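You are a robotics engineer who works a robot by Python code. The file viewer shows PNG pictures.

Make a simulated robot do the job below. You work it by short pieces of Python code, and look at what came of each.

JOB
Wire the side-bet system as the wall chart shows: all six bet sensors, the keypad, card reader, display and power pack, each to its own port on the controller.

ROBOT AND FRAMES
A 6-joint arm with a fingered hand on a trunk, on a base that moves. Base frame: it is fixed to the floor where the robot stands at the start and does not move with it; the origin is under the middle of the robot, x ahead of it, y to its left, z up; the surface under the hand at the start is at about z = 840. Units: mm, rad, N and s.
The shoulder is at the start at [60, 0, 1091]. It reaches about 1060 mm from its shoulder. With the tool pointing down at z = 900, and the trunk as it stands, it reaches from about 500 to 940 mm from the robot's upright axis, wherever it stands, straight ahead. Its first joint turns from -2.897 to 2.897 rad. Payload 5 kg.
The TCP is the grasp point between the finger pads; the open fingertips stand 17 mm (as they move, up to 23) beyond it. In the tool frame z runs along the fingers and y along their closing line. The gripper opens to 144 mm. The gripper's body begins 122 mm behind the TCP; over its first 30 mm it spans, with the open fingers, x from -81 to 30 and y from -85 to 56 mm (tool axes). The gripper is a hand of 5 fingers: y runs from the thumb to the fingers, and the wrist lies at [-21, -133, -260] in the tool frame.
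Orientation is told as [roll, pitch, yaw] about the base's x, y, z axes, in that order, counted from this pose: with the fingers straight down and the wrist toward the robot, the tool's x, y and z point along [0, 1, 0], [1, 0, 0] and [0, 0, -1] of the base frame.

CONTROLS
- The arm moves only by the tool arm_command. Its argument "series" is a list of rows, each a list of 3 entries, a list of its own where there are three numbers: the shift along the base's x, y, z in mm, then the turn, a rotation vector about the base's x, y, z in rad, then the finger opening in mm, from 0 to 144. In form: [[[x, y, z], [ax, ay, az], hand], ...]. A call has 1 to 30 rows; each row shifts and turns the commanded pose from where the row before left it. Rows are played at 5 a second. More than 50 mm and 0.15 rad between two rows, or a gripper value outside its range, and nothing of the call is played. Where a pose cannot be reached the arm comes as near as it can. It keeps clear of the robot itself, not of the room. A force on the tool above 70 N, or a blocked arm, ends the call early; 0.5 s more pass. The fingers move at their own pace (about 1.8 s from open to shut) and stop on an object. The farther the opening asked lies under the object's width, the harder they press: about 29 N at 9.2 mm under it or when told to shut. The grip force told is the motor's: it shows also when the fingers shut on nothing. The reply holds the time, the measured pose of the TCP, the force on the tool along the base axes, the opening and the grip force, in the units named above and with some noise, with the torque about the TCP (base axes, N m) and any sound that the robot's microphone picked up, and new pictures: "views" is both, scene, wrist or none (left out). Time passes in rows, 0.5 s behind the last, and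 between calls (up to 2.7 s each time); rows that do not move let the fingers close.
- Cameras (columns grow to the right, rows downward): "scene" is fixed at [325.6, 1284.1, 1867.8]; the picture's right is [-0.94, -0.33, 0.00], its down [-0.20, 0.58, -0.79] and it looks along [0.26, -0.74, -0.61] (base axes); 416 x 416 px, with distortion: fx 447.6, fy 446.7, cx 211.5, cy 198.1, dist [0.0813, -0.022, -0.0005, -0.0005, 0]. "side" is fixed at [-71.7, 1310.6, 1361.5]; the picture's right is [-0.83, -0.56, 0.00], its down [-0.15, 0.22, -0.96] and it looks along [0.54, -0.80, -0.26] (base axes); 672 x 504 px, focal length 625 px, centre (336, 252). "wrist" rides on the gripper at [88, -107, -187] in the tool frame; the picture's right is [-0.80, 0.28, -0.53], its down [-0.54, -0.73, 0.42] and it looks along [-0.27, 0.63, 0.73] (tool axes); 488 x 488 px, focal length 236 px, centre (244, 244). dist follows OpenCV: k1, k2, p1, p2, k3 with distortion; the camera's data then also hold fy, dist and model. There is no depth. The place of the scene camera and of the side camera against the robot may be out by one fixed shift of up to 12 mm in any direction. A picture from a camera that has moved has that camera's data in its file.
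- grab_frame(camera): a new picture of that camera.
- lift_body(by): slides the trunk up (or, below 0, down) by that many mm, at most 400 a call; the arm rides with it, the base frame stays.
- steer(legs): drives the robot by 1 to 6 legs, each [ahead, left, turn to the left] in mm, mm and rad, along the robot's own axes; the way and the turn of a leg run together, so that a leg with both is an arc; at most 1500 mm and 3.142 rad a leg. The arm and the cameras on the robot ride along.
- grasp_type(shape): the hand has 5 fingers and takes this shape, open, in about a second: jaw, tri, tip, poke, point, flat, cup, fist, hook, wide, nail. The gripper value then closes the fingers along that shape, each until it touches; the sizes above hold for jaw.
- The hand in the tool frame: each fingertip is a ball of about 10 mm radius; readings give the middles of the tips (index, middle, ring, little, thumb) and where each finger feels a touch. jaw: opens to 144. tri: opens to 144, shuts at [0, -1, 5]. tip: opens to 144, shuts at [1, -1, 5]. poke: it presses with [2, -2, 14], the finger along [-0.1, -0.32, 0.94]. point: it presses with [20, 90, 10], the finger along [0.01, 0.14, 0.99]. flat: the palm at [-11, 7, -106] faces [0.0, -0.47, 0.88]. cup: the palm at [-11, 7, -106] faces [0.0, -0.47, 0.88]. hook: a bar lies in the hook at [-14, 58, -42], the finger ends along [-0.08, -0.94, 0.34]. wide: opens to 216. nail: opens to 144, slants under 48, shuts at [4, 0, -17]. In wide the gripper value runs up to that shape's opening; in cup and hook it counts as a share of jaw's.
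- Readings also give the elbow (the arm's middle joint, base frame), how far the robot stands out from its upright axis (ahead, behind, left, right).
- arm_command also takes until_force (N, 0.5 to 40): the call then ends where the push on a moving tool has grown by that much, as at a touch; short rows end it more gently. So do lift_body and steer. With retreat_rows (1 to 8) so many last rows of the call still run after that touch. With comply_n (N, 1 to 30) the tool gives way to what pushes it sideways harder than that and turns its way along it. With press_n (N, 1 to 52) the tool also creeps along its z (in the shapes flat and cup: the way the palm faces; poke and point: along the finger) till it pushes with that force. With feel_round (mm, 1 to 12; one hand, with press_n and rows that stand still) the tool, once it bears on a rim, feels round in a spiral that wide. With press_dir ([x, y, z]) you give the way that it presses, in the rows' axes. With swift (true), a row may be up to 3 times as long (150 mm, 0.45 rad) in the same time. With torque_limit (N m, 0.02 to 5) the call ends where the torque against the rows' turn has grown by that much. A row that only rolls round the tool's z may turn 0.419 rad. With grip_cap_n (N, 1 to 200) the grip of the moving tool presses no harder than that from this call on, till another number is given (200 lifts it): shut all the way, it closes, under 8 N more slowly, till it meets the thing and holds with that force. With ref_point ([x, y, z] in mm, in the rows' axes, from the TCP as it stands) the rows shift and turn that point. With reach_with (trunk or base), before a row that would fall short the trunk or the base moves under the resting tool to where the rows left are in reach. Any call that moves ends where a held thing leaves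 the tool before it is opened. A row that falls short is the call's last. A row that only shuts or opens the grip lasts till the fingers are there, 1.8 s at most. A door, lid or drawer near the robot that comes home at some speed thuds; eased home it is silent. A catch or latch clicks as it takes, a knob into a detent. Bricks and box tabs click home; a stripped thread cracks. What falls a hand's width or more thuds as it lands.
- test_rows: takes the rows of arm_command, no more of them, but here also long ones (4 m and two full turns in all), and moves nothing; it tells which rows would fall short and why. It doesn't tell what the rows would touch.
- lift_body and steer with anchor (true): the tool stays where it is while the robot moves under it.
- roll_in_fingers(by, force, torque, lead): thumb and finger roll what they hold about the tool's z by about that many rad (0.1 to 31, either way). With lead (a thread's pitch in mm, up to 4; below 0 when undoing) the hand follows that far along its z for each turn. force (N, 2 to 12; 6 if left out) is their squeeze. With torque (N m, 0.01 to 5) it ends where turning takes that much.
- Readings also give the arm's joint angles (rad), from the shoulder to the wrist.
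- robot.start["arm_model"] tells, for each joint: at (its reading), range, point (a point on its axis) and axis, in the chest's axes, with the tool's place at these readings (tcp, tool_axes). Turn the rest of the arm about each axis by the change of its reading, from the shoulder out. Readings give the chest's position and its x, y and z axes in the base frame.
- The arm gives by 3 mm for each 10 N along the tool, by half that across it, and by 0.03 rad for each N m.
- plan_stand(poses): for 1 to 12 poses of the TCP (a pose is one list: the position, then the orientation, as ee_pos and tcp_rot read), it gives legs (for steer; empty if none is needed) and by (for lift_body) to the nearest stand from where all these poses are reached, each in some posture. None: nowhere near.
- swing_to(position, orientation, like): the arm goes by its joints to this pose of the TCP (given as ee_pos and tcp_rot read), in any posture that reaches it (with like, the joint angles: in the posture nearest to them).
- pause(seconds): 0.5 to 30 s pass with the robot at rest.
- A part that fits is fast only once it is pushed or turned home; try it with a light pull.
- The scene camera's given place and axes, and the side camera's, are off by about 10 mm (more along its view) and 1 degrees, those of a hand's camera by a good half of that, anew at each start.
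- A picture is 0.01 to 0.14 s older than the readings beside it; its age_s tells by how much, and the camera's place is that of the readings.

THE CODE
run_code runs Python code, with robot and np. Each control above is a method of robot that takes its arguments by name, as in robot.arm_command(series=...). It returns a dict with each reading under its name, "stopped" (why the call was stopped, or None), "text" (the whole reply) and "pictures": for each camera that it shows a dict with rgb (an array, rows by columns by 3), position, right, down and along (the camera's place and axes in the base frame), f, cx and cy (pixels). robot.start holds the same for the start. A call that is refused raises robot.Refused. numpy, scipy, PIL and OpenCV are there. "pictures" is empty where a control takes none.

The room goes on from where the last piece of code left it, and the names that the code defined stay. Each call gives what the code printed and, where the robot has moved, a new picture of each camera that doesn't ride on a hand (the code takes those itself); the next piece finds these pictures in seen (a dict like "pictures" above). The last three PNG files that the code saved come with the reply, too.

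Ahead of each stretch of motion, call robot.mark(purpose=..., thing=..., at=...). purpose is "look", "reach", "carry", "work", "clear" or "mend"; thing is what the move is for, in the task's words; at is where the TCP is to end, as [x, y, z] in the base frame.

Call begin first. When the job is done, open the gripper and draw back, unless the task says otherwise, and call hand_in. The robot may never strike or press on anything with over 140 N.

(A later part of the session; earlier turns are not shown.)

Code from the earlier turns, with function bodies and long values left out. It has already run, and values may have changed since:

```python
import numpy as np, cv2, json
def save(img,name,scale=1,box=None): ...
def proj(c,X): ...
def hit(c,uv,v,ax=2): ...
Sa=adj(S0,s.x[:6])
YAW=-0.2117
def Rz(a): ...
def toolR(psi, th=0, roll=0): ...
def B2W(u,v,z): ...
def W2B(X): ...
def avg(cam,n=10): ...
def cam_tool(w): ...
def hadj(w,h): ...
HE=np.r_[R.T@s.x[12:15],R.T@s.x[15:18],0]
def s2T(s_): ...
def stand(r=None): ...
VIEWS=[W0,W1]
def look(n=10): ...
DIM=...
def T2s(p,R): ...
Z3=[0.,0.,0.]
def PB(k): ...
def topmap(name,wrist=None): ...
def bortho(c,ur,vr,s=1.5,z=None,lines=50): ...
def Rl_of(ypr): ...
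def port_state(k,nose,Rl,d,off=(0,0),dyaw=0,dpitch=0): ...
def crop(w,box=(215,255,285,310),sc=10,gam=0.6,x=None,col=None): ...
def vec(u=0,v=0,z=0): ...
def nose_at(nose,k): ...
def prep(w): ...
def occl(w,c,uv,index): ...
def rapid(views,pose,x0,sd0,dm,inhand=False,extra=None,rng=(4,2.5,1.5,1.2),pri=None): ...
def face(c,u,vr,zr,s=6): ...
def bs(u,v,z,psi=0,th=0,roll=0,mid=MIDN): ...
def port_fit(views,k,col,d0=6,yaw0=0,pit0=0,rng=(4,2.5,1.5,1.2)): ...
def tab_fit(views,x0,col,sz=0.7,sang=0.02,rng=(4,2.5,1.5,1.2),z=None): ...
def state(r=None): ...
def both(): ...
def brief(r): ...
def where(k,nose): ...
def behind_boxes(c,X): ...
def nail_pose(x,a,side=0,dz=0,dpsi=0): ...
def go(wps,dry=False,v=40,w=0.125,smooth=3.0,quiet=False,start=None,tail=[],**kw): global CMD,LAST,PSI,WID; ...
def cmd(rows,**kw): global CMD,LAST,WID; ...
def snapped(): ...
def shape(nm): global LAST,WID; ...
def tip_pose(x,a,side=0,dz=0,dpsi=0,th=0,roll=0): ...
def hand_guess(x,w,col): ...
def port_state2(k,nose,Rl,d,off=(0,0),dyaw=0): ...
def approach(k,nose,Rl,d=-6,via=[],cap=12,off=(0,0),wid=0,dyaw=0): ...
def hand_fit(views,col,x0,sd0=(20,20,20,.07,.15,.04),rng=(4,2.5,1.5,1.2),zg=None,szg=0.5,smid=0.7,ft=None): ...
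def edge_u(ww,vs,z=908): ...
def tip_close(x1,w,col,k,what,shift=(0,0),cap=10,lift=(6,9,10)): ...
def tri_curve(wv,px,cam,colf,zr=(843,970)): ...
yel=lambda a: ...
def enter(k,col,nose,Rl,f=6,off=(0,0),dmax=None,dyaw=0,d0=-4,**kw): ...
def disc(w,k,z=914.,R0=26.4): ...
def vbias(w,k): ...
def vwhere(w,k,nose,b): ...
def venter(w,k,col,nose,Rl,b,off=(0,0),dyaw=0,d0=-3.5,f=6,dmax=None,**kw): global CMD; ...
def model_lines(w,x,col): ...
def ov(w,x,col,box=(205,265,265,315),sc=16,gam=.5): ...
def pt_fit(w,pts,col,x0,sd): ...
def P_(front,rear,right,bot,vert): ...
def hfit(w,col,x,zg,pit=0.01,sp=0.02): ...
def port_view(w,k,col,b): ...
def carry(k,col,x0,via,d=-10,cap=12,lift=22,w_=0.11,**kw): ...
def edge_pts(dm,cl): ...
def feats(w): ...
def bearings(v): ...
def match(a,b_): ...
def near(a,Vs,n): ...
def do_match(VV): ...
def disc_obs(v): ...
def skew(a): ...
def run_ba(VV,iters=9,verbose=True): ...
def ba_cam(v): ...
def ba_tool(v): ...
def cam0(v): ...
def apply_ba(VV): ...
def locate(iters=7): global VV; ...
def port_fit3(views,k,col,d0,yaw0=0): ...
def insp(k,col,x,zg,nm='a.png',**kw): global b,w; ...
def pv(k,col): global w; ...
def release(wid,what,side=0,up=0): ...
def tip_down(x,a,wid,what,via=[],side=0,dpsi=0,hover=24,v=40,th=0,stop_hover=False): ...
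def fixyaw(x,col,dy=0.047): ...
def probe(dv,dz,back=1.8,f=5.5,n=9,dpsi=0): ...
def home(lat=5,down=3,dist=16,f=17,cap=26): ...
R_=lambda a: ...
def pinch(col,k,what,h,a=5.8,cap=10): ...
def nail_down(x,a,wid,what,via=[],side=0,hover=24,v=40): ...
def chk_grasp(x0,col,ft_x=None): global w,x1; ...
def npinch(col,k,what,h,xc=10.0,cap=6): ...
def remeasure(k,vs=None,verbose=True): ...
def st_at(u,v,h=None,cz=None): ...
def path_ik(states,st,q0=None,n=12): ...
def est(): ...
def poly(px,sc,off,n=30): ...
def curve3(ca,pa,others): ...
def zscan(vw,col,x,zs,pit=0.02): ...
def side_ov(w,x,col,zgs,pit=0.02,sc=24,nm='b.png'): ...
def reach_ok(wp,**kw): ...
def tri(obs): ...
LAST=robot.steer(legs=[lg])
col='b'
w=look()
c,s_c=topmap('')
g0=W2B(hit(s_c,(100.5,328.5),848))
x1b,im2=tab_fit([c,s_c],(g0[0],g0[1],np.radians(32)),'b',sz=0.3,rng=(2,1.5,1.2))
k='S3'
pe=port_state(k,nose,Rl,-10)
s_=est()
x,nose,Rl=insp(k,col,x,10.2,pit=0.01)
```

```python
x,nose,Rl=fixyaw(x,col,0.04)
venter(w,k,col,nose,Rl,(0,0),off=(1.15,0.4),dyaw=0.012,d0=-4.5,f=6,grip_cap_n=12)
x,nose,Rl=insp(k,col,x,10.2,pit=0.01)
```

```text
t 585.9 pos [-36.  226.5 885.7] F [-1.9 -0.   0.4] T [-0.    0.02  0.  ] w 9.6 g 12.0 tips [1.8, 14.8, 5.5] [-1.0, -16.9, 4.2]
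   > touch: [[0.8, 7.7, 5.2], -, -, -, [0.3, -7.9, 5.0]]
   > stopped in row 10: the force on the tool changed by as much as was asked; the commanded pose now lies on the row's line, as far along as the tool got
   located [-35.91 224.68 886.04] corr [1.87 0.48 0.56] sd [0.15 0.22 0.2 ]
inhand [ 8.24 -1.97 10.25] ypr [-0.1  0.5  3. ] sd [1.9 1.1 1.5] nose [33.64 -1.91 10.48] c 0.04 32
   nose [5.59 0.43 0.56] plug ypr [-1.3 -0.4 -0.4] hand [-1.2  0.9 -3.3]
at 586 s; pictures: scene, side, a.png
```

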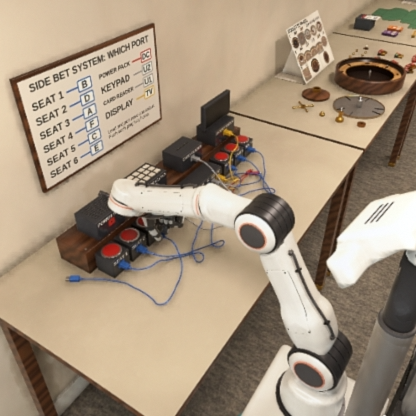

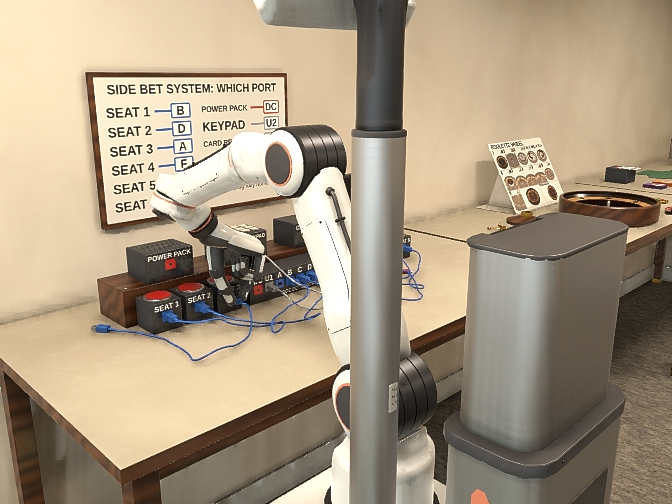

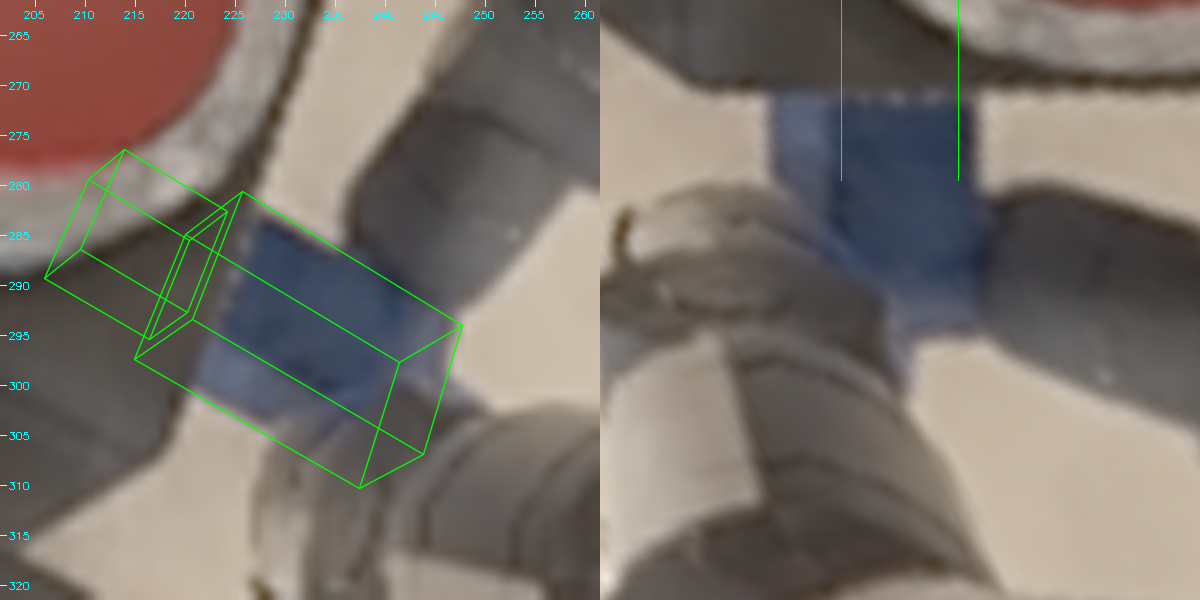

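```python
print(home(lat=2.4,down=0.7,dist=17,f=18,cap=24))
pv(k,col)
```

```text
t 588.7 pos [-29.8 227.  885. ] F [-6.5 -1.1  2.9] T [-0.01  0.04 -0.11] w 7.5 g 23.4 tips [0.7, 14.9, 5.7] [-2.7, -14.7, 4.6]
   > touch: [[0.9, 9.5, 5.0], -, -, -, [-2.1, -7.7, 3.7]]
   > heard: snap
   > stopped in row 12: the force on the tool changed by as much as was asked; the commanded pose now lies on the row's line, as far along as the tool got
True
   located [-28.76 226.06 885.68] corr [-0.69  1.3  -0.78] sd [0.14 0.21 0.18]
at 589 s; pictures: scene, side, a.png
```

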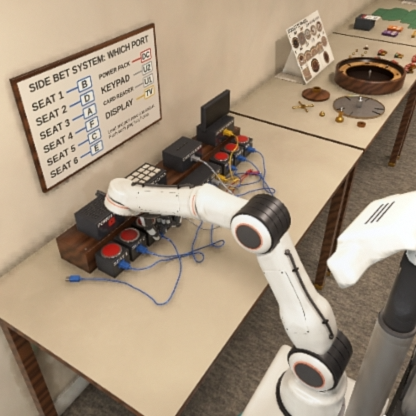

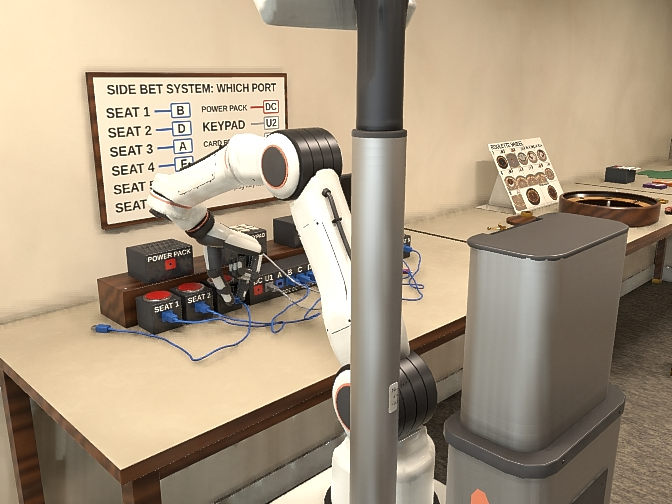

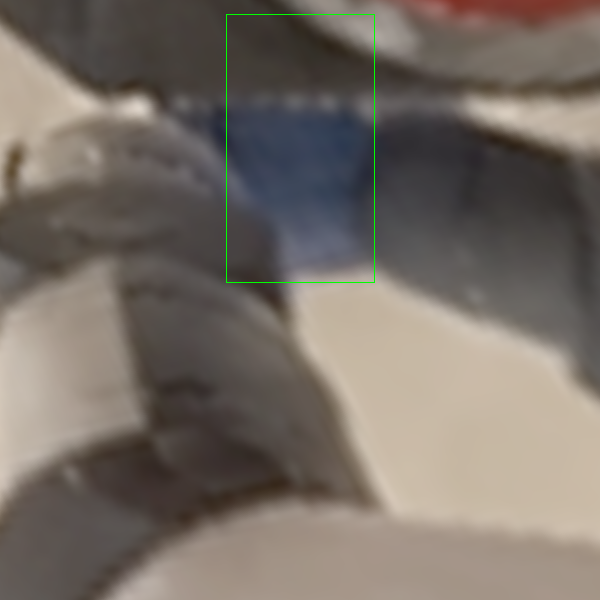

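```python
c,s_c=topmap('')
save(np.hstack([bortho(c,(-320,160),(180,580),s=1.9),bortho(s_c,(-320,160),(180,580),s=1.9)]),'b.png')
x1b,im2=tab_fit([c,s_c],x1b[[0,1,3]],'b',sz=0.3,rng=(2,1.5,1.2)); save(im2,'a.png')
```

```text
b table [ 87.28 485.26 847.67] psi 34.3 p/r [-0.3 -1.4] sd [0.42 0.27 0.23] c 0.2 273
at 589 s; pictures: b.png, a.png
```

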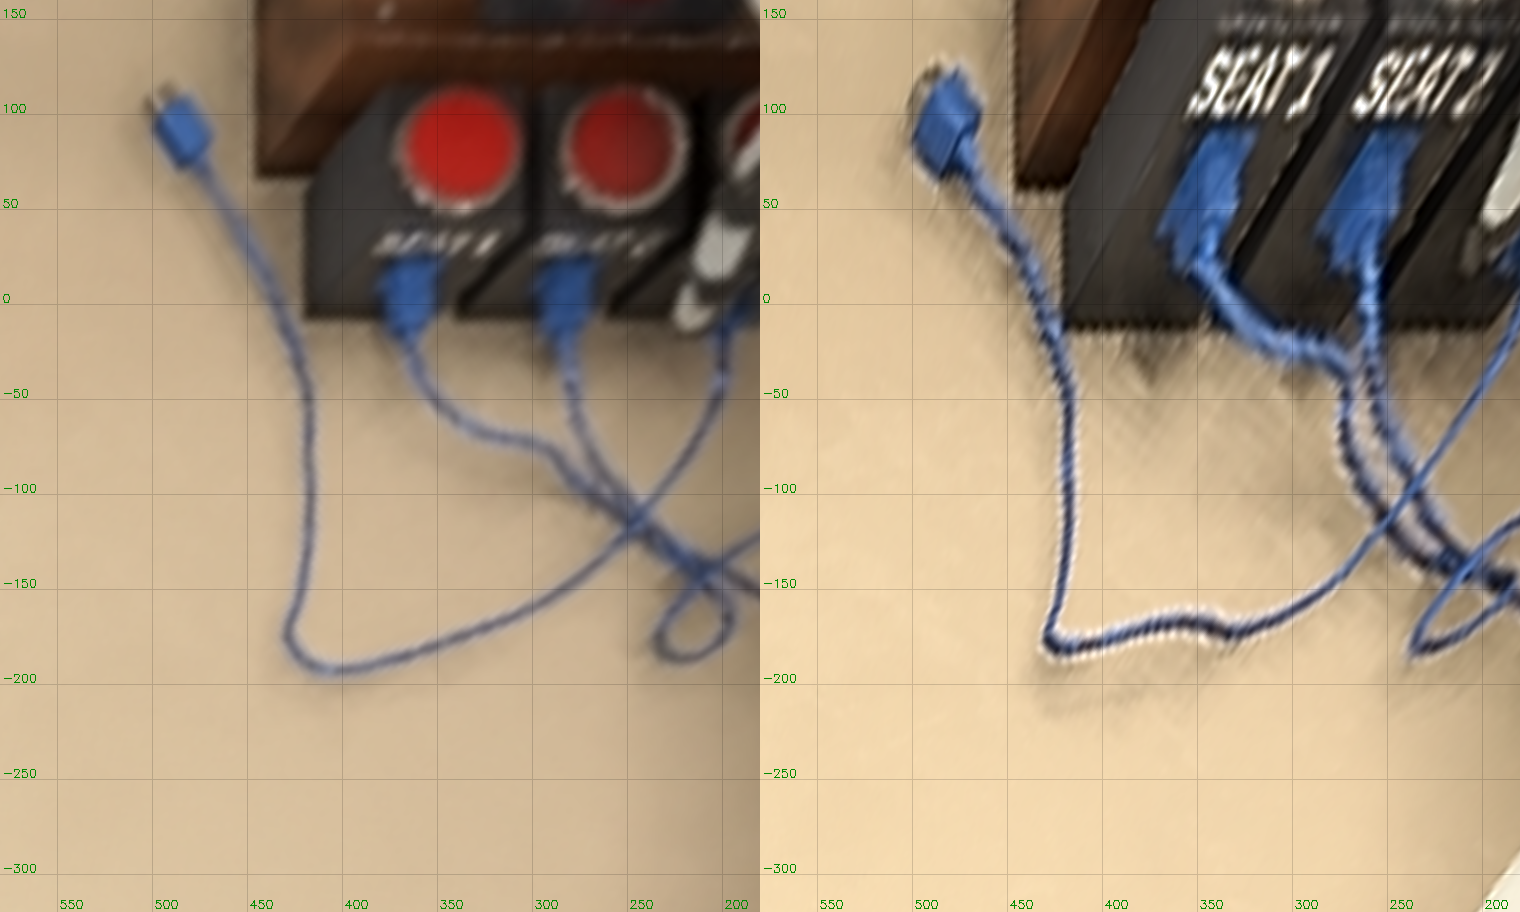

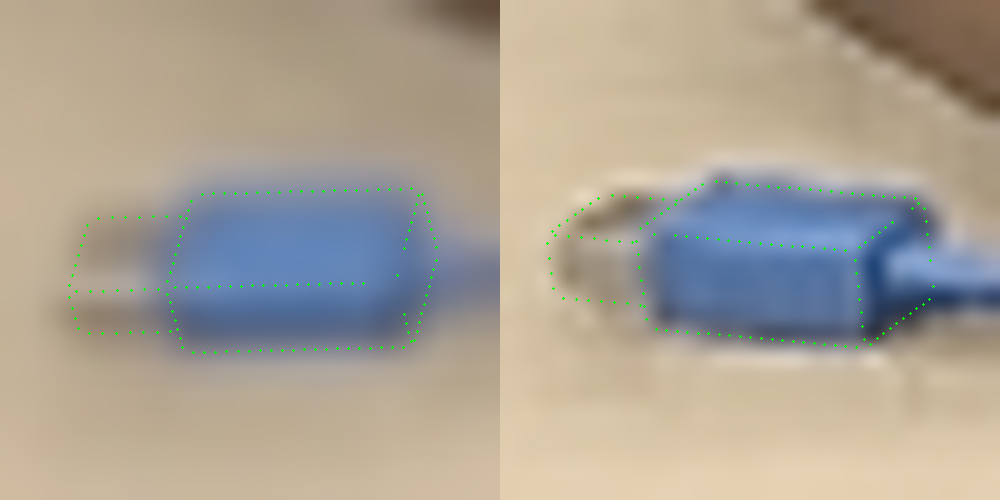

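```python
for r_ in(0.2,-0.2): print(r_,(Rz(YAW).T@toolR(YAW,0,r_))@np.array([0,0,-100.]))
RL=0.22 if ((Rz(YAW).T@toolR(YAW,0,0.2))@np.array([0,0,-100.]))[1]>0 else -0.22
release(26,'plug in seat 3',side=-0.5,up=0.7)
s_=both()
IDX=np.array([0.6,14.0,5.5])
t=bs(x1b[0]-1.0,x1b[1]+1.0,852.5+10,-0.3,0.0,RL,mid=IDX); print(t)
robot.mark(purpose='reach',thing='free plug of the seat 3 lead, to slide it clear of the shelf',at=[float(q) for q in B2W(*t[:3])])
wp=[(s_[0]-7,s_[1],s_[2]+20,0,0,0,26,9),(-70,260,965,0,0,0,20,25),(-20,480,975,-0.15,0,RL*.6,10,40),(t[0]-5,t[1]+12,925,*t[3:],8,30),(t[0],t[1]+2,t[2]+14,*t[3:],8,12)]
if reach_ok(wp,smooth=2):
    go(wp,smooth=2)
    w=look(); locate(); x1b,im=tab_fit([w],x1b[[0,1,3]],'b',sz=0.3); save(w['rgb'],'a.png',2)
    tp,tR=cam_tool(w); print('index',W2B(tp+tR@np.array(LAST['fingertips'][0])),'thumb',W2B(tp+tR@np.array(LAST['fingertips'][4])))
```

```text
0.2 [  0.   -19.87  98.01]
-0.2 [-0.   19.87 98.01]
t 590.4 pos [-30.8 230.  885.7] F [ 0.1 -0.5  0.2] T [-0.02  0.01  0.01] w 26.8 g 0.1 tips [0.2, 24.1, 6.0] [0.5, -24.0, 3.5]
[ 90.1  500.64 864.81  -0.3    0.    -0.22]
would fall short: row 14, 15, 16 (row 14: joint 5 at its end (1 is at the shoulder); short by 17.0 mm and 0.035 rad; no clear posture reaches the last pose from here; it does with the base 100.0 mm ahead and 0.0 to the left and the trunk moved by 150.0; it does with the tool turned by [0.14, -0.489, 0.087] rad about the base axes; with reach_with the robot looks for a place from which the rows are in reach)
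at 590 s; pictures: scene, side
```

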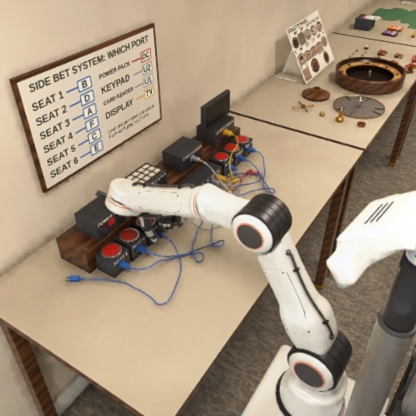

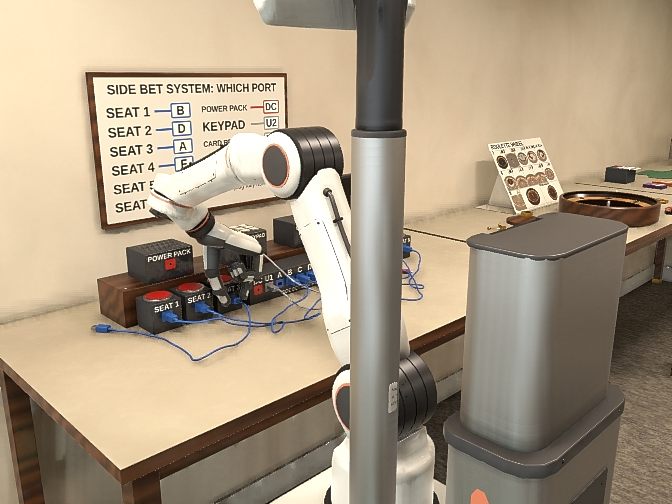

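```python
def handpts(op):
    o=op/2; segs=[((0.6,10+o,5.5),10,(2,21+o*.9,-17),10.5),((2,21+o*.9,-17),10.5,(5,36+o*.55,-45),11),((5,36+o*.55,-45),11,(8,46,-90),12),
      ((-14,30,-45),10.5,(-14,46,-92),11),((-36,27,-50),10.5,(-36,43,-95),11),((-56,23,-58),10,(-57,38,-100),11),
      ((-14,30,-45),10,(-12,2,-60),10),((-36,27,-50),10,(-36,0,-66),10),((-56,23,-58),10,(-53,-2,-74),10),
      ((0,-11-o,4),12,(0,-22-o,-20),13),((0,-22-o,-20),13,(0,-55,-80),17)]
    return np.array([[*(np.array(a)*(1-t)+np.array(b)*t),ra*(1-t)+rb*t] for a,ra,b,rb in segs for t in np.linspace(0,1,8)])
OBS={'shelf':((67,200),(-440,442.6),(840,921)),'S1':((-7.4,56),(348,420),(840,910)),'PP':((72,165),(270,380),(921,992))}
def clear(s,op,obs=OBS):
    p,R=s2T(np.array(s)); H=handpts(op); Pn=np.array([W2B(p+R@q) for q in H[:,:3]]); out={}
    for nm,bx in obs.items():
        lo=np.array([b_[0] for b_ in bx]); hi=np.array([b_[1] for b_ in bx]); out[nm]=round(float((np.linalg.norm(np.maximum(0,np.maximum(lo-Pn,Pn-hi)),axis=1)-H[:,3]).min()),1)
    return out
for ps,th,rl in[(0,0,-0.22),(0.15,0,-0.22),(0.3,0,-0.25),(0.3,0,-0.33),(0.15,-0.15,-0.25),(0,-0.2,-0.2),(0.3,0.1,-0.3),(0.5,0,-0.35)]:
    t=bs(x1b[0]-1.0,x1b[1]+1.0,862.5,ps,th,rl,mid=IDX); t2=t+[-12,48,0,0,0,0]
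    o,mar,m6,em=path_ik([est(),t,t2],stand()); p,R=s2T(t)
    print(ps,th,rl,clear(t,8),'mar',mar,'e',round(em,1),'thumb z',round(W2B(p+R@np.array([4.6,-19,17.5]))[2],1))
```

```text
0 0 -0.22 {'shelf': 20.1, 'S1': 53.3, 'PP': 82.7} mar [ 2.4   0.67 -0.08  0.75  0.05  1.62] e 10.2 thumb z 843.6
0.15 0 -0.22 {'shelf': 20.9, 'S1': 50.5, 'PP': 83.2} mar [2.39 1.07 0.65 1.28 0.68 1.62] e 0.0 thumb z 843.6
0.3 0 -0.25 {'shelf': 23.5, 'S1': 46.8, 'PP': 83.4} mar [2.37 1.21 0.91 1.37 0.94 1.62] e 0.0 thumb z 842.7
0.3 0 -0.33 {'shelf': 27.7, 'S1': 51.1, 'PP': 90.4} mar [2.35 1.19 0.91 1.28 0.9  1.6 ] e 0.0 thumb z 840.5
0.15 -0.15 -0.25 {'shelf': 23.3, 'S1': 55.5, 'PP': 86.0} mar [ 2.4   0.64 -0.12  0.77  0.13  1.65] e 17.6 thumb z 842.3
0 -0.2 -0.2 {'shelf': 18.6, 'S1': 56.2, 'PP': 81.2} mar [ 2.43  0.68 -0.06  0.94  0.05  1.65] e 56.0 thumb z 843.6
0.3 0.1 -0.3 {'shelf': 24.7, 'S1': 46.3, 'PP': 86.2} mar [2.35 1.29 1.04 1.36 1.07 1.51] e 0.0 thumb z 841.7
0.5 0 -0.35 {'shelf': 25.4, 'S1': 43.1, 'PP': 86.4} mar [2.34 1.34 1.04 1.34 1.19 1.58] e 0.0 thumb z 839.9
at 590 s; pictures: none, as the robot has not moved
```

```python
RL=-0.19
t=bs(x1b[0]-1.0,x1b[1]+0.5,862.5,0.3,0.0,RL,mid=IDX); print(t,clear(t,8)); s_=both()
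wp=[(s_[0]-7,s_[1],s_[2]+20,0,0,0,26,9),(-70,260,965,0,0,0,20,25),(-10,480,970,0.2,0,RL*.6,10,40),(t[0]-5,t[1]+10,920,*t[3:],8,30),(t[0],t[1]+1,t[2]+10,*t[3:],8,12)]
if reach_ok(wp,smooth=2):
    go(wp,smooth=2)
    w=look(); locate(); x1b,im=tab_fit([w],x1b[[0,1,3]],'b',sz=0.3); save(w['rgb'],'a.png',2)
    tp,tR=cam_tool(w); print('index',W2B(tp+tR@np.array(LAST['fingertips'][0])),'thumb',W2B(tp+tR@np.array(LAST['fingertips'][4])))
```

```text
[ 81.34 499.71 865.26   0.3    0.    -0.19] {'shelf': 19.9, 'S1': 43.1, 'PP': 76.7}
every row is in reach
rows 21 ikerr 0.0 margins [2.45 1.27 0.9  1.42 0.9  1.66] min|j6| 1.53 maxstep 0.09 end [-0.4   0.79  0.    0.99 -1.41  1.83  1.22]
t 595.6 pos [ 82.7 500.  873.6] F [0.8 0.8 0.3] T [ 0.01  0.01 -0.02] w 8.2 g 0.1 tips [2.5, 14.1, 6.0] [-0.9, -15.6, 4.2]
   err [ 1.56 -2.14 -1.17] [0.  0.  0.1]
   located [ 83.32 498.47 874.15] corr [ 0.67  0.18 -0.01] sd [0.64 0.85 0.7 ]
b table [ 87.26 487.83 848.04] psi 33.0 p/r [-0.   0.2] sd [0.31 0.41 0.3 ] c 0.18 73
index [ 90.15 484.91 870.88] thumb [ 78.14 512.09 867.12]
at 596 s; pictures: scene, side, a.png
```

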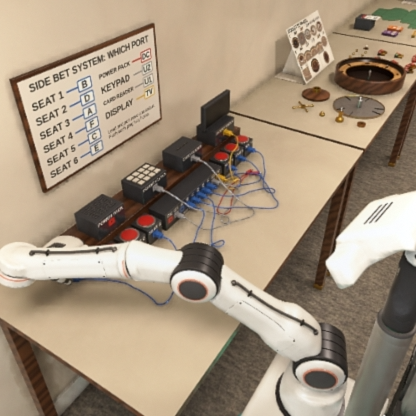

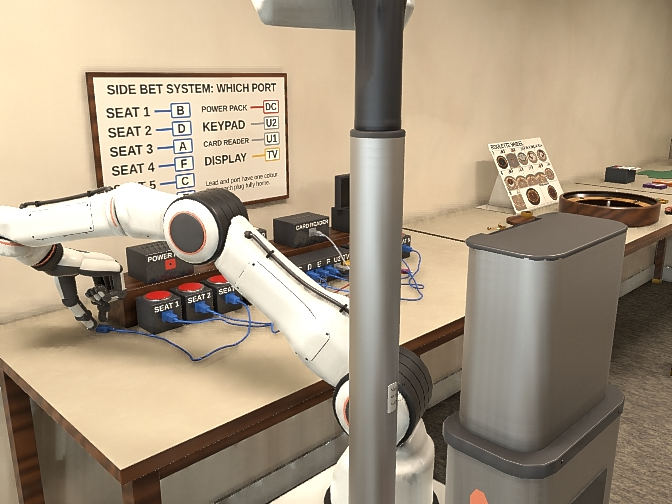

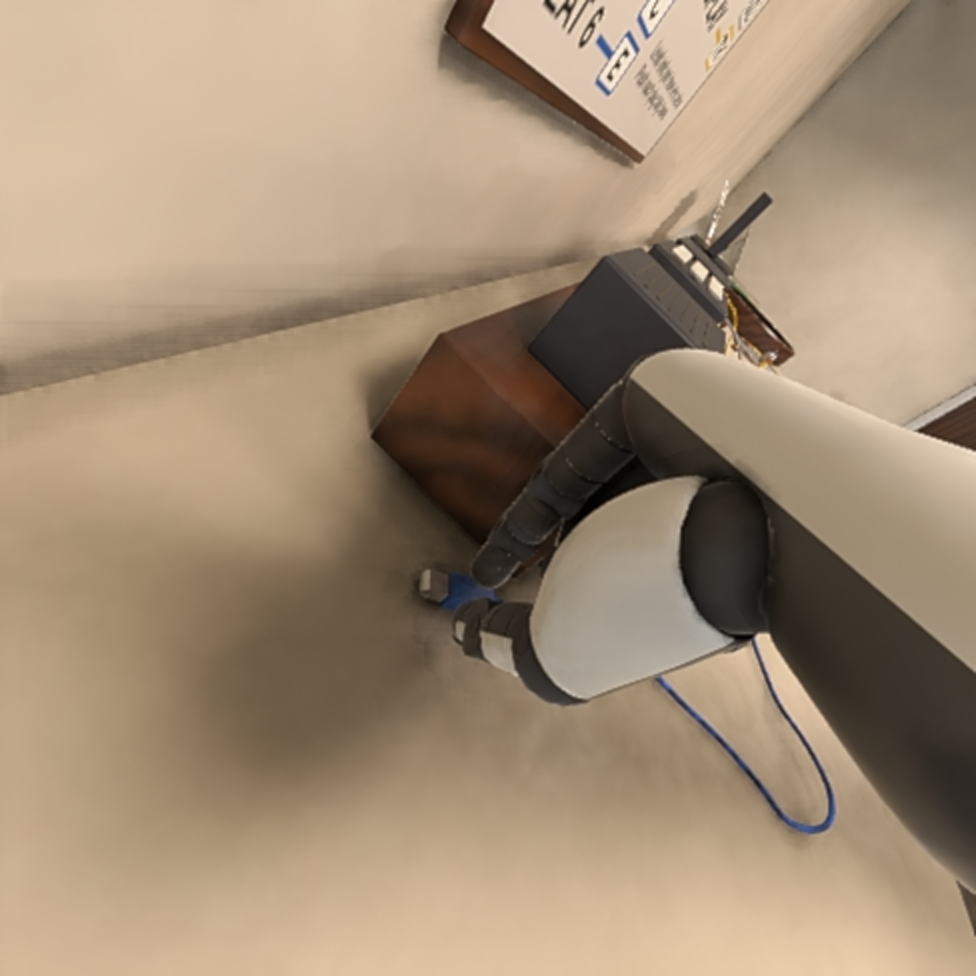

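```python
robot.mark(purpose='work',thing='slide the free plug of the seat 3 lead clear of the shelf',at=[float(q) for q in B2W(64,545,865)])
cmd([[vec(-4,0.3,-5),Z3,8.],[vec(0,0,-2.5),Z3,8.],[Z3,Z3,8.],[Z3,Z3,8.],[vec(-1.5,4),Z3,8.],[vec(-3,9),Z3,8.],[vec(-3.5,11),Z3,8.],[vec(-3.5,11),Z3,8.],[vec(-3,9),Z3,8.],[vec(-1,4),Z3,8.]],press_n=3,press_dir=[0,0,-1])
print(LAST['touch'])
w=look(); c,s_c=topmap(''); save(np.hstack([crop(w,(185,245,285,335),7,.55),cv2.resize(s_c['rgb'][295:358,45:125],(800,630),interpolation=cv2.INTER_CUBIC)]),'a.png')
```

```text
t 598.1 pos [ 63.1 548.4 866.7] F [ 0.3 -0.8  0.5] T [ 0.01 -0.03  0.  ] w 8.3 g 0.0 tips [1.9, 14.4, 5.8] [-0.9, -15.6, 4.2]
Traceback (most recent call last):
  File "code239", line 3, in <module>
    print(LAST['touch'])
          ~~~~^^^^^^^^^
KeyError: 'touch'
at 598 s; pictures: scene, side
```

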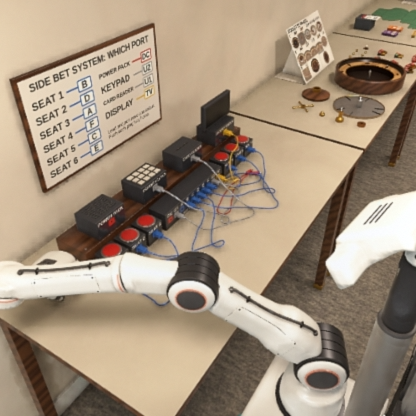

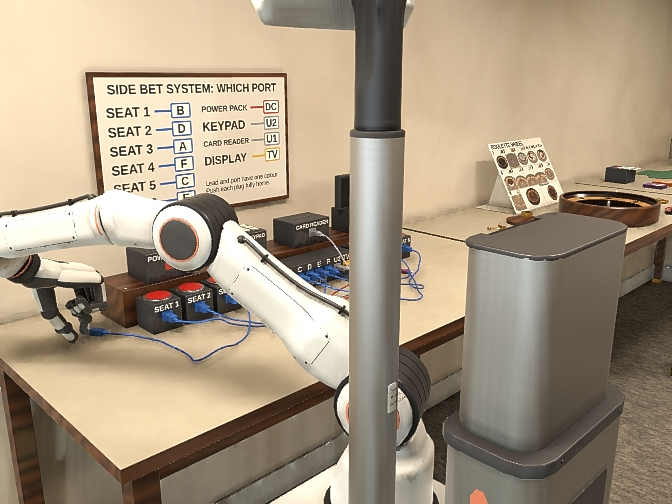

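```python
print(LAST['text'])
w=look(); locate(); c,s_c=topmap(''); save(np.hstack([crop(w,(205,205,305,295),7,.55),cv2.resize(s_c['rgb'][295:358,45:125],(800,630),interpolation=cv2.INTER_CUBIC)]),'a.png')
g0=W2B(hit(s_c,(96.5,331.5),848)); print(g0)
xx,im2=tab_fit([s_c],(g0[0],g0[1],np.radians(28)),'b',sz=0.3,rng=(2,1.5,1.2)); save(im2,'b.png')
```

```text
time: 598.1
ee_pos: [1015.7, 620.7, 866.7]
tcp_rot: [0.001, -0.189, -1.483]
wrist_force: [0.1, -0.8, 0.5]
torque: [0.0, -0.03, 0.0]
gripper_width: 8.3
grip_force: 0.0
shape: tip
fingertips: [[1.9, 14.4, 5.8], [-12.2, -5.0, -67.0], [-34.8, -9.3, -78.8], [-50.8, -12.0, -88.5], [-0.9, -15.6, 4.2]]
joint angles: [-0.473, 0.81, 0.0, 0.976, -1.422, 1.888, 1.244]
elbow: [586.7, 690.8, 1149.9]
joints allow a turn about the tool's z of: [0.349, -2.967]
trunk travel left (down, up): [-341.0, 249.0]
robot x, y, heading: [250.8, 625.0, -0.206]
stands out: [804.0, 319.0, 370.0, 319.0]
chest position: [252.4, 626.7, 931.7]
chest axes: [[0.9786, -0.2056, -0.0016], [0.2056, 0.9786, -0.0012], [0.0018, 0.0009, 1.0]]
   located [ 64.36 546.94 866.33] corr [ 1.22  0.3  -0.04] sd [0.57 0.76 0.6 ]
[ 77.95 502.24 848.  ]
b table [ 77.45 501.82 848.01] psi 39.4 p/r [ 0.  -0.5] sd [0.84 0.43 0.3 ] c 0.13 122
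at 598 s; pictures: a.png, b.png
```

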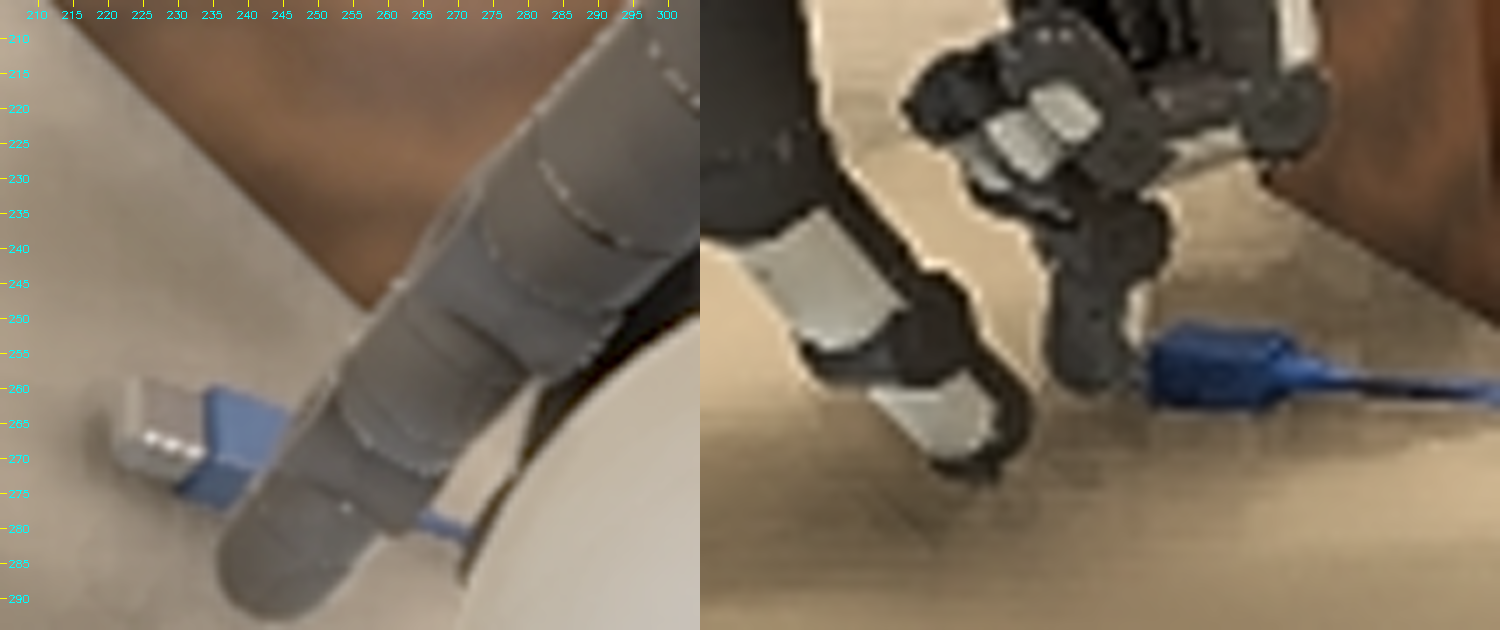

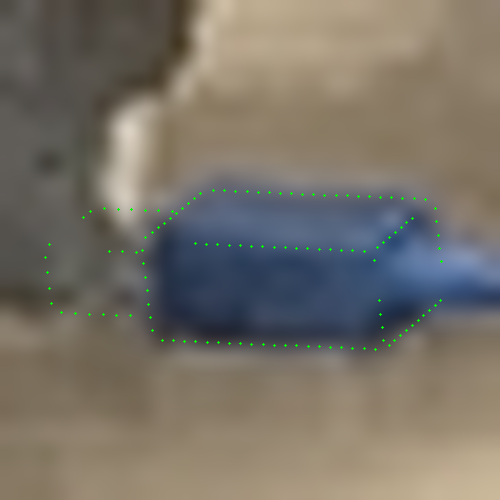

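```python
print(DIM['b']); DIM['bs']=DIM['b'][[0,2,1,3,5,4]].copy() if len(DIM['b'])==6 else None
ims=[]
for cc in('b','bs'):
    xx,im=tab_fit([w,s_c],(77.5,501.8,np.radians(36)),cc,sz=0.2,rng=(3,2,1.5,1.2)); ims.append(im)
save(np.vstack(ims),'a.png')
cw=hadj(w,HE)|{'rgb':(255*(w['rgb']/255.)**.55).astype(np.uint8)}; v595=VIEWS[-2]; c5=hadj(v595,HE)|{'rgb':(255*(v595['rgb']/255.)**.55).astype(np.uint8)}
save(np.hstack([bortho(cw,(60,115),(480,535),s=12,z=854,lines=10),bortho(c5,(70,125),(465,520),s=12,z=854,lines=10)]),'b.png')
```

```text
[26.8 14.8 12.  12.  11.7  8. ]
b table [ 77.99 502.13 847.87] psi 38.3 p/r [ 0.5 -0.7] sd [0.29 0.26 0.15] c 0.16 199
bs table [ 75.77 502.77 849.21] psi 37.8 p/r [0.1 0.7] sd [0.44 0.29 0.17] c 0.2 179
at 598 s; pictures: a.png, b.png
```

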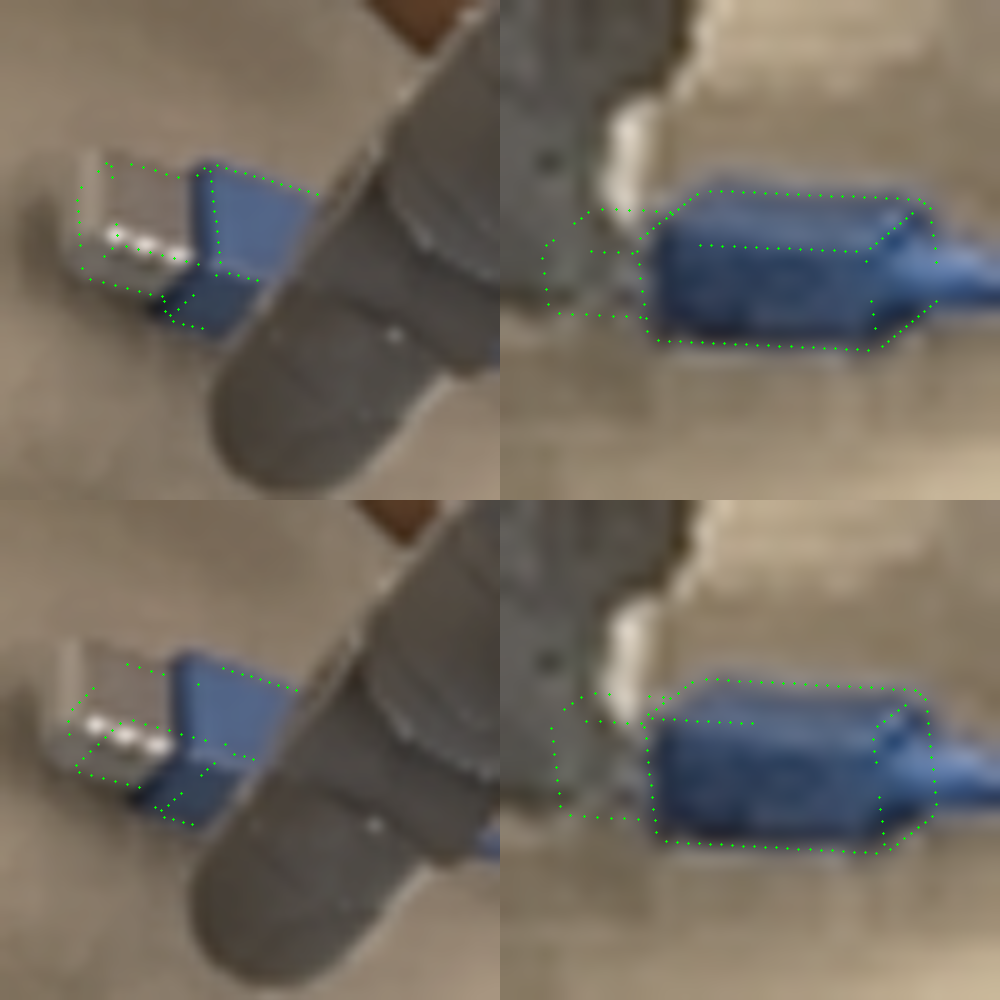

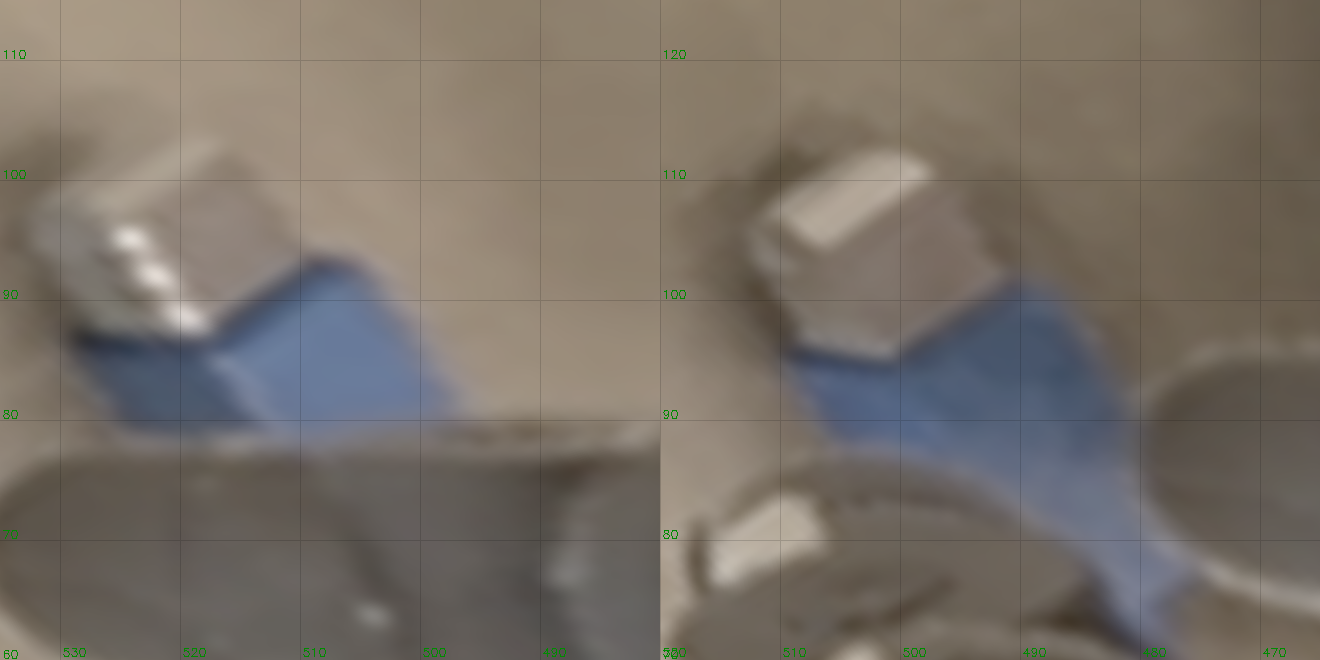

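```python
x1b=np.array([77.5,502.3,848,np.radians(38),0,0])
t=tip_pose(x1b,4.0,0,3.0,0,0,-0.027); print(t,clear(t,24))
for th in(0.1,0.2): 
    t2=tip_pose(x1b,4.0,1,3.0,0,th,-0.027); print(th,clear(t2,22))
robot.mark(purpose='reach',thing='free plug of the seat 3 lead',at=[float(q) for q in B2W(*t[:3])])
s_=est(); hov=t+[0,8,32,0,0,0]; print(clear(hov,26))
go([(s_[0],s_[1],s_[2]+22,*s_[3:],14,10),(*hov,26,15)],smooth=2)
w=look(); locate(); S_=avg('side',20); s_c=dict(Sa); s_c['rgb']=S_['rgb']; c,_=topmap('')
ims=[]
for cc in('b','bs'):
    xx,im=tab_fit([w,s_c],(77.5,502.3,np.radians(38)),cc,sz=0.2,rng=(3,2,1.5,1.2)); ims.append(im)
save(np.vstack(ims),'a.png'); save(crop(w,(200,250,280,330),11,.55),'b.png')
```

```text
[ 70.02 496.12 859.01   0.66   0.    -0.03] {'shelf': -0.0, 'S1': 15.9, 'PP': 47.9}
0.1 {'shelf': 2.3, 'S1': 11.2, 'PP': 47.3}
0.2 {'shelf': -1.2, 'S1': 5.3, 'PP': 44.1}
{'shelf': 19.3, 'S1': 41.4, 'PP': 55.2}
rows 8 ikerr 0.0 margins [2.39 1.25 0.93 1.43 0.96 1.76] min|j6| 1.39 maxstep 0.16 end [-0.33  0.55  0.    1.27 -1.09  1.39  1.08]
t 600.1 pos [ 69.7 503.1 890.3] F [ 1.2 -0.5  0.8] T [ 0.03 -0.03  0.01] w 23.9 g 0.1 tips [0.6, 22.2, 6.1] [-0.2, -23.9, 4.0]
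   err [ 0.54 -1.63 -0.35] [ 0.1  0.1 -0.2]
   located [ 71.41 502.95 890.66] corr [ 0.52 -0.03  0.06] sd [0.47 0.62 0.45]
b table [ 77.16 502.85 848.06] psi 36.4 p/r [ 0.3 -0.4] sd [0.22 0.17 0.15] c 0.18 220
bs table [ 78.09 503.13 849.05] psi 32.7 p/r [ 0.2 -0.2] sd [0.23 0.19 0.16] c 0.25 175
at 600 s; pictures: scene, side, a.png, b.png
```

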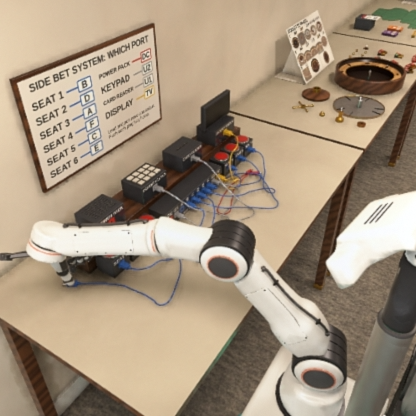

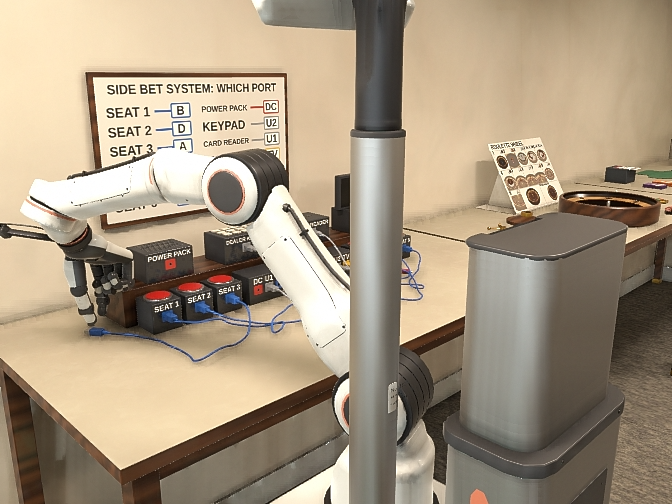

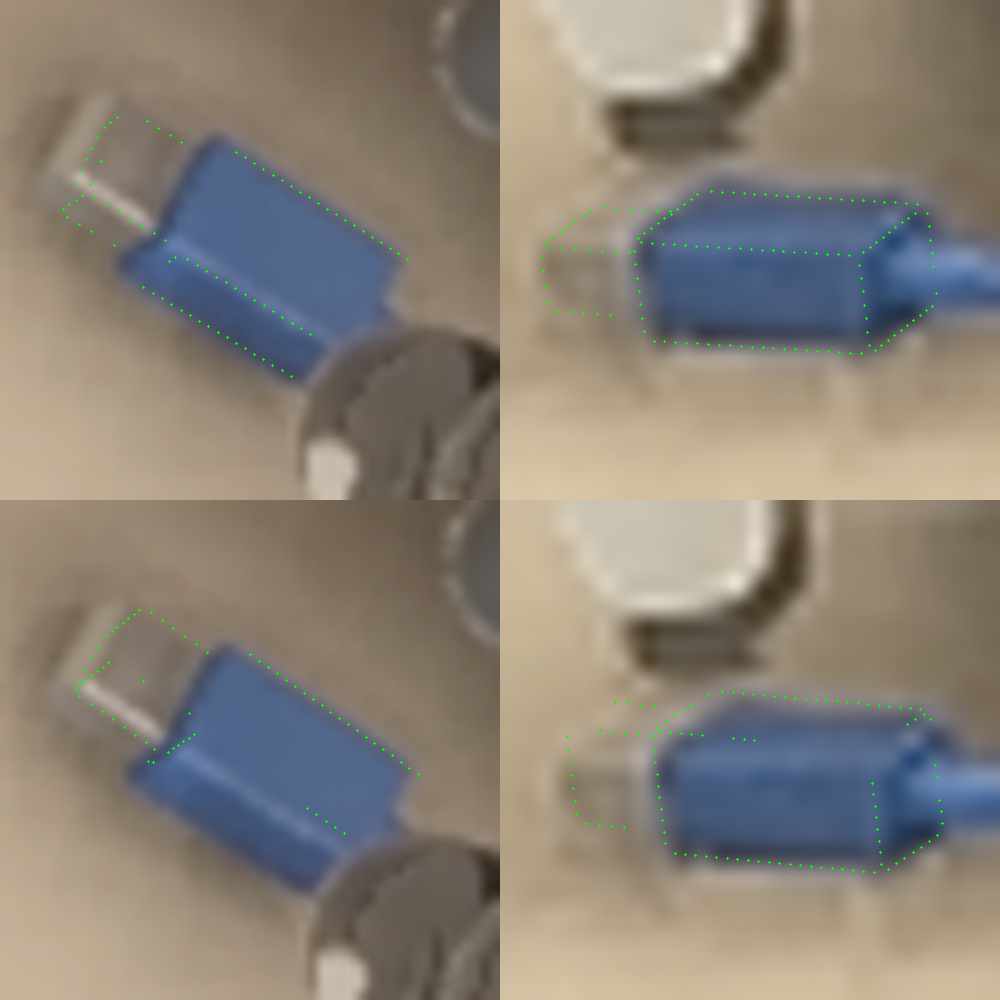

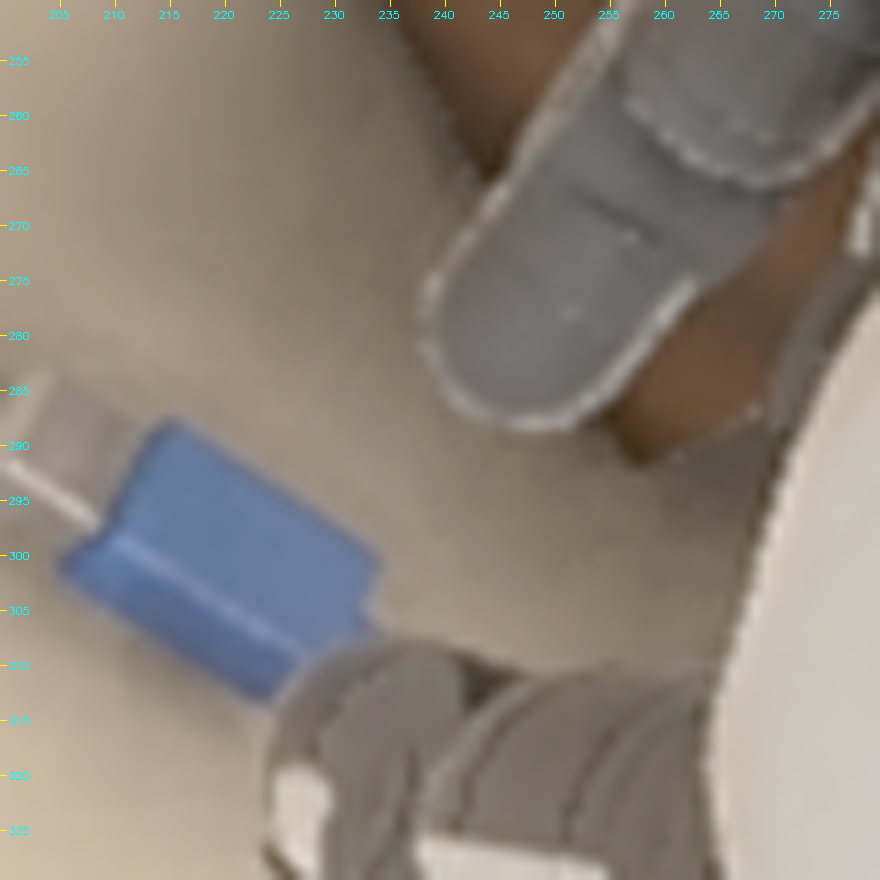

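```python
x1b=np.array([77.3,502.6,848,np.radians(36.4),0,0])
def clear2(s,op):
    p,R=s2T(np.array(s)); H=handpts(op); Pn=np.array([W2B(p+R@q) for q in H[:,:3]]); bx=OBS['shelf']
    lo=np.array([b_[0] for b_ in bx]); hi=np.array([b_[1] for b_ in bx]); d=(np.linalg.norm(np.maximum(0,np.maximum(lo-Pn,Pn-hi)),axis=1)-H[:,3]).reshape(-1,8).min(1); return d[:6].round(0)
for op,side,th,rl,dp in[(24,0,0,-0.027,0),(22,2,0,-0.05,0),(34,7,0,-0.027,0),(44,12,0,-0.027,0),(34,7,0,-0.027,-0.1),(30,5,0.06,-0.06,-0.1)]:
    t=tip_pose(x1b,4.0,side,3.0,dp,th,rl); print(op,side,th,rl,dp,clear(t,op),clear2(t,op))
# overlay the hand model on the side picture
tp,tR=cam_tool(w); im=cv2.resize(s_c['rgb'][225:345,45:165],None,fx=8,fy=8,interpolation=cv2.INTER_CUBIC).copy()
for q in handpts(24)[::7]:
    P_=tp+tR@q[:3]; uv=(proj(s_c,P_[None])[0]-[45,225]+.5)*8; r_=q[3]*625/((P_-s_c['position'])@s_c['along'])*8; cv2.circle(im,tuple(uv.astype(int)),int(r_),(0,255,0),1)
save(im,'a.png')
```

```text
24 0 0 -0.027 0 {'shelf': 1.7, 'S1': 17.2, 'PP': 49.9} [20. 13. 12.  7.  2. 19.]
22 2 0 -0.05 0 {'shelf': 5.3, 'S1': 20.1, 'PP': 54.3} [22. 16. 16. 10.  5. 21.]
34 7 0 -0.027 0 {'shelf': 8.2, 'S1': 22.7, 'PP': 56.8} [22. 16. 16. 13.  8. 23.]
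44 12 0 -0.027 0 {'shelf': 12.8, 'S1': 26.6, 'PP': 61.7} [22. 18. 18. 17. 13. 27.]
34 7 0 -0.027 -0.1 {'shelf': 12.0, 'S1': 26.0, 'PP': 60.2} [19. 13. 13. 12. 12. 29.]
30 5 0.06 -0.06 -0.1 {'shelf': 10.4, 'S1': 23.4, 'PP': 59.9} [19. 13. 13. 10. 14. 32.]
at 600 s; pictures: a.png
```

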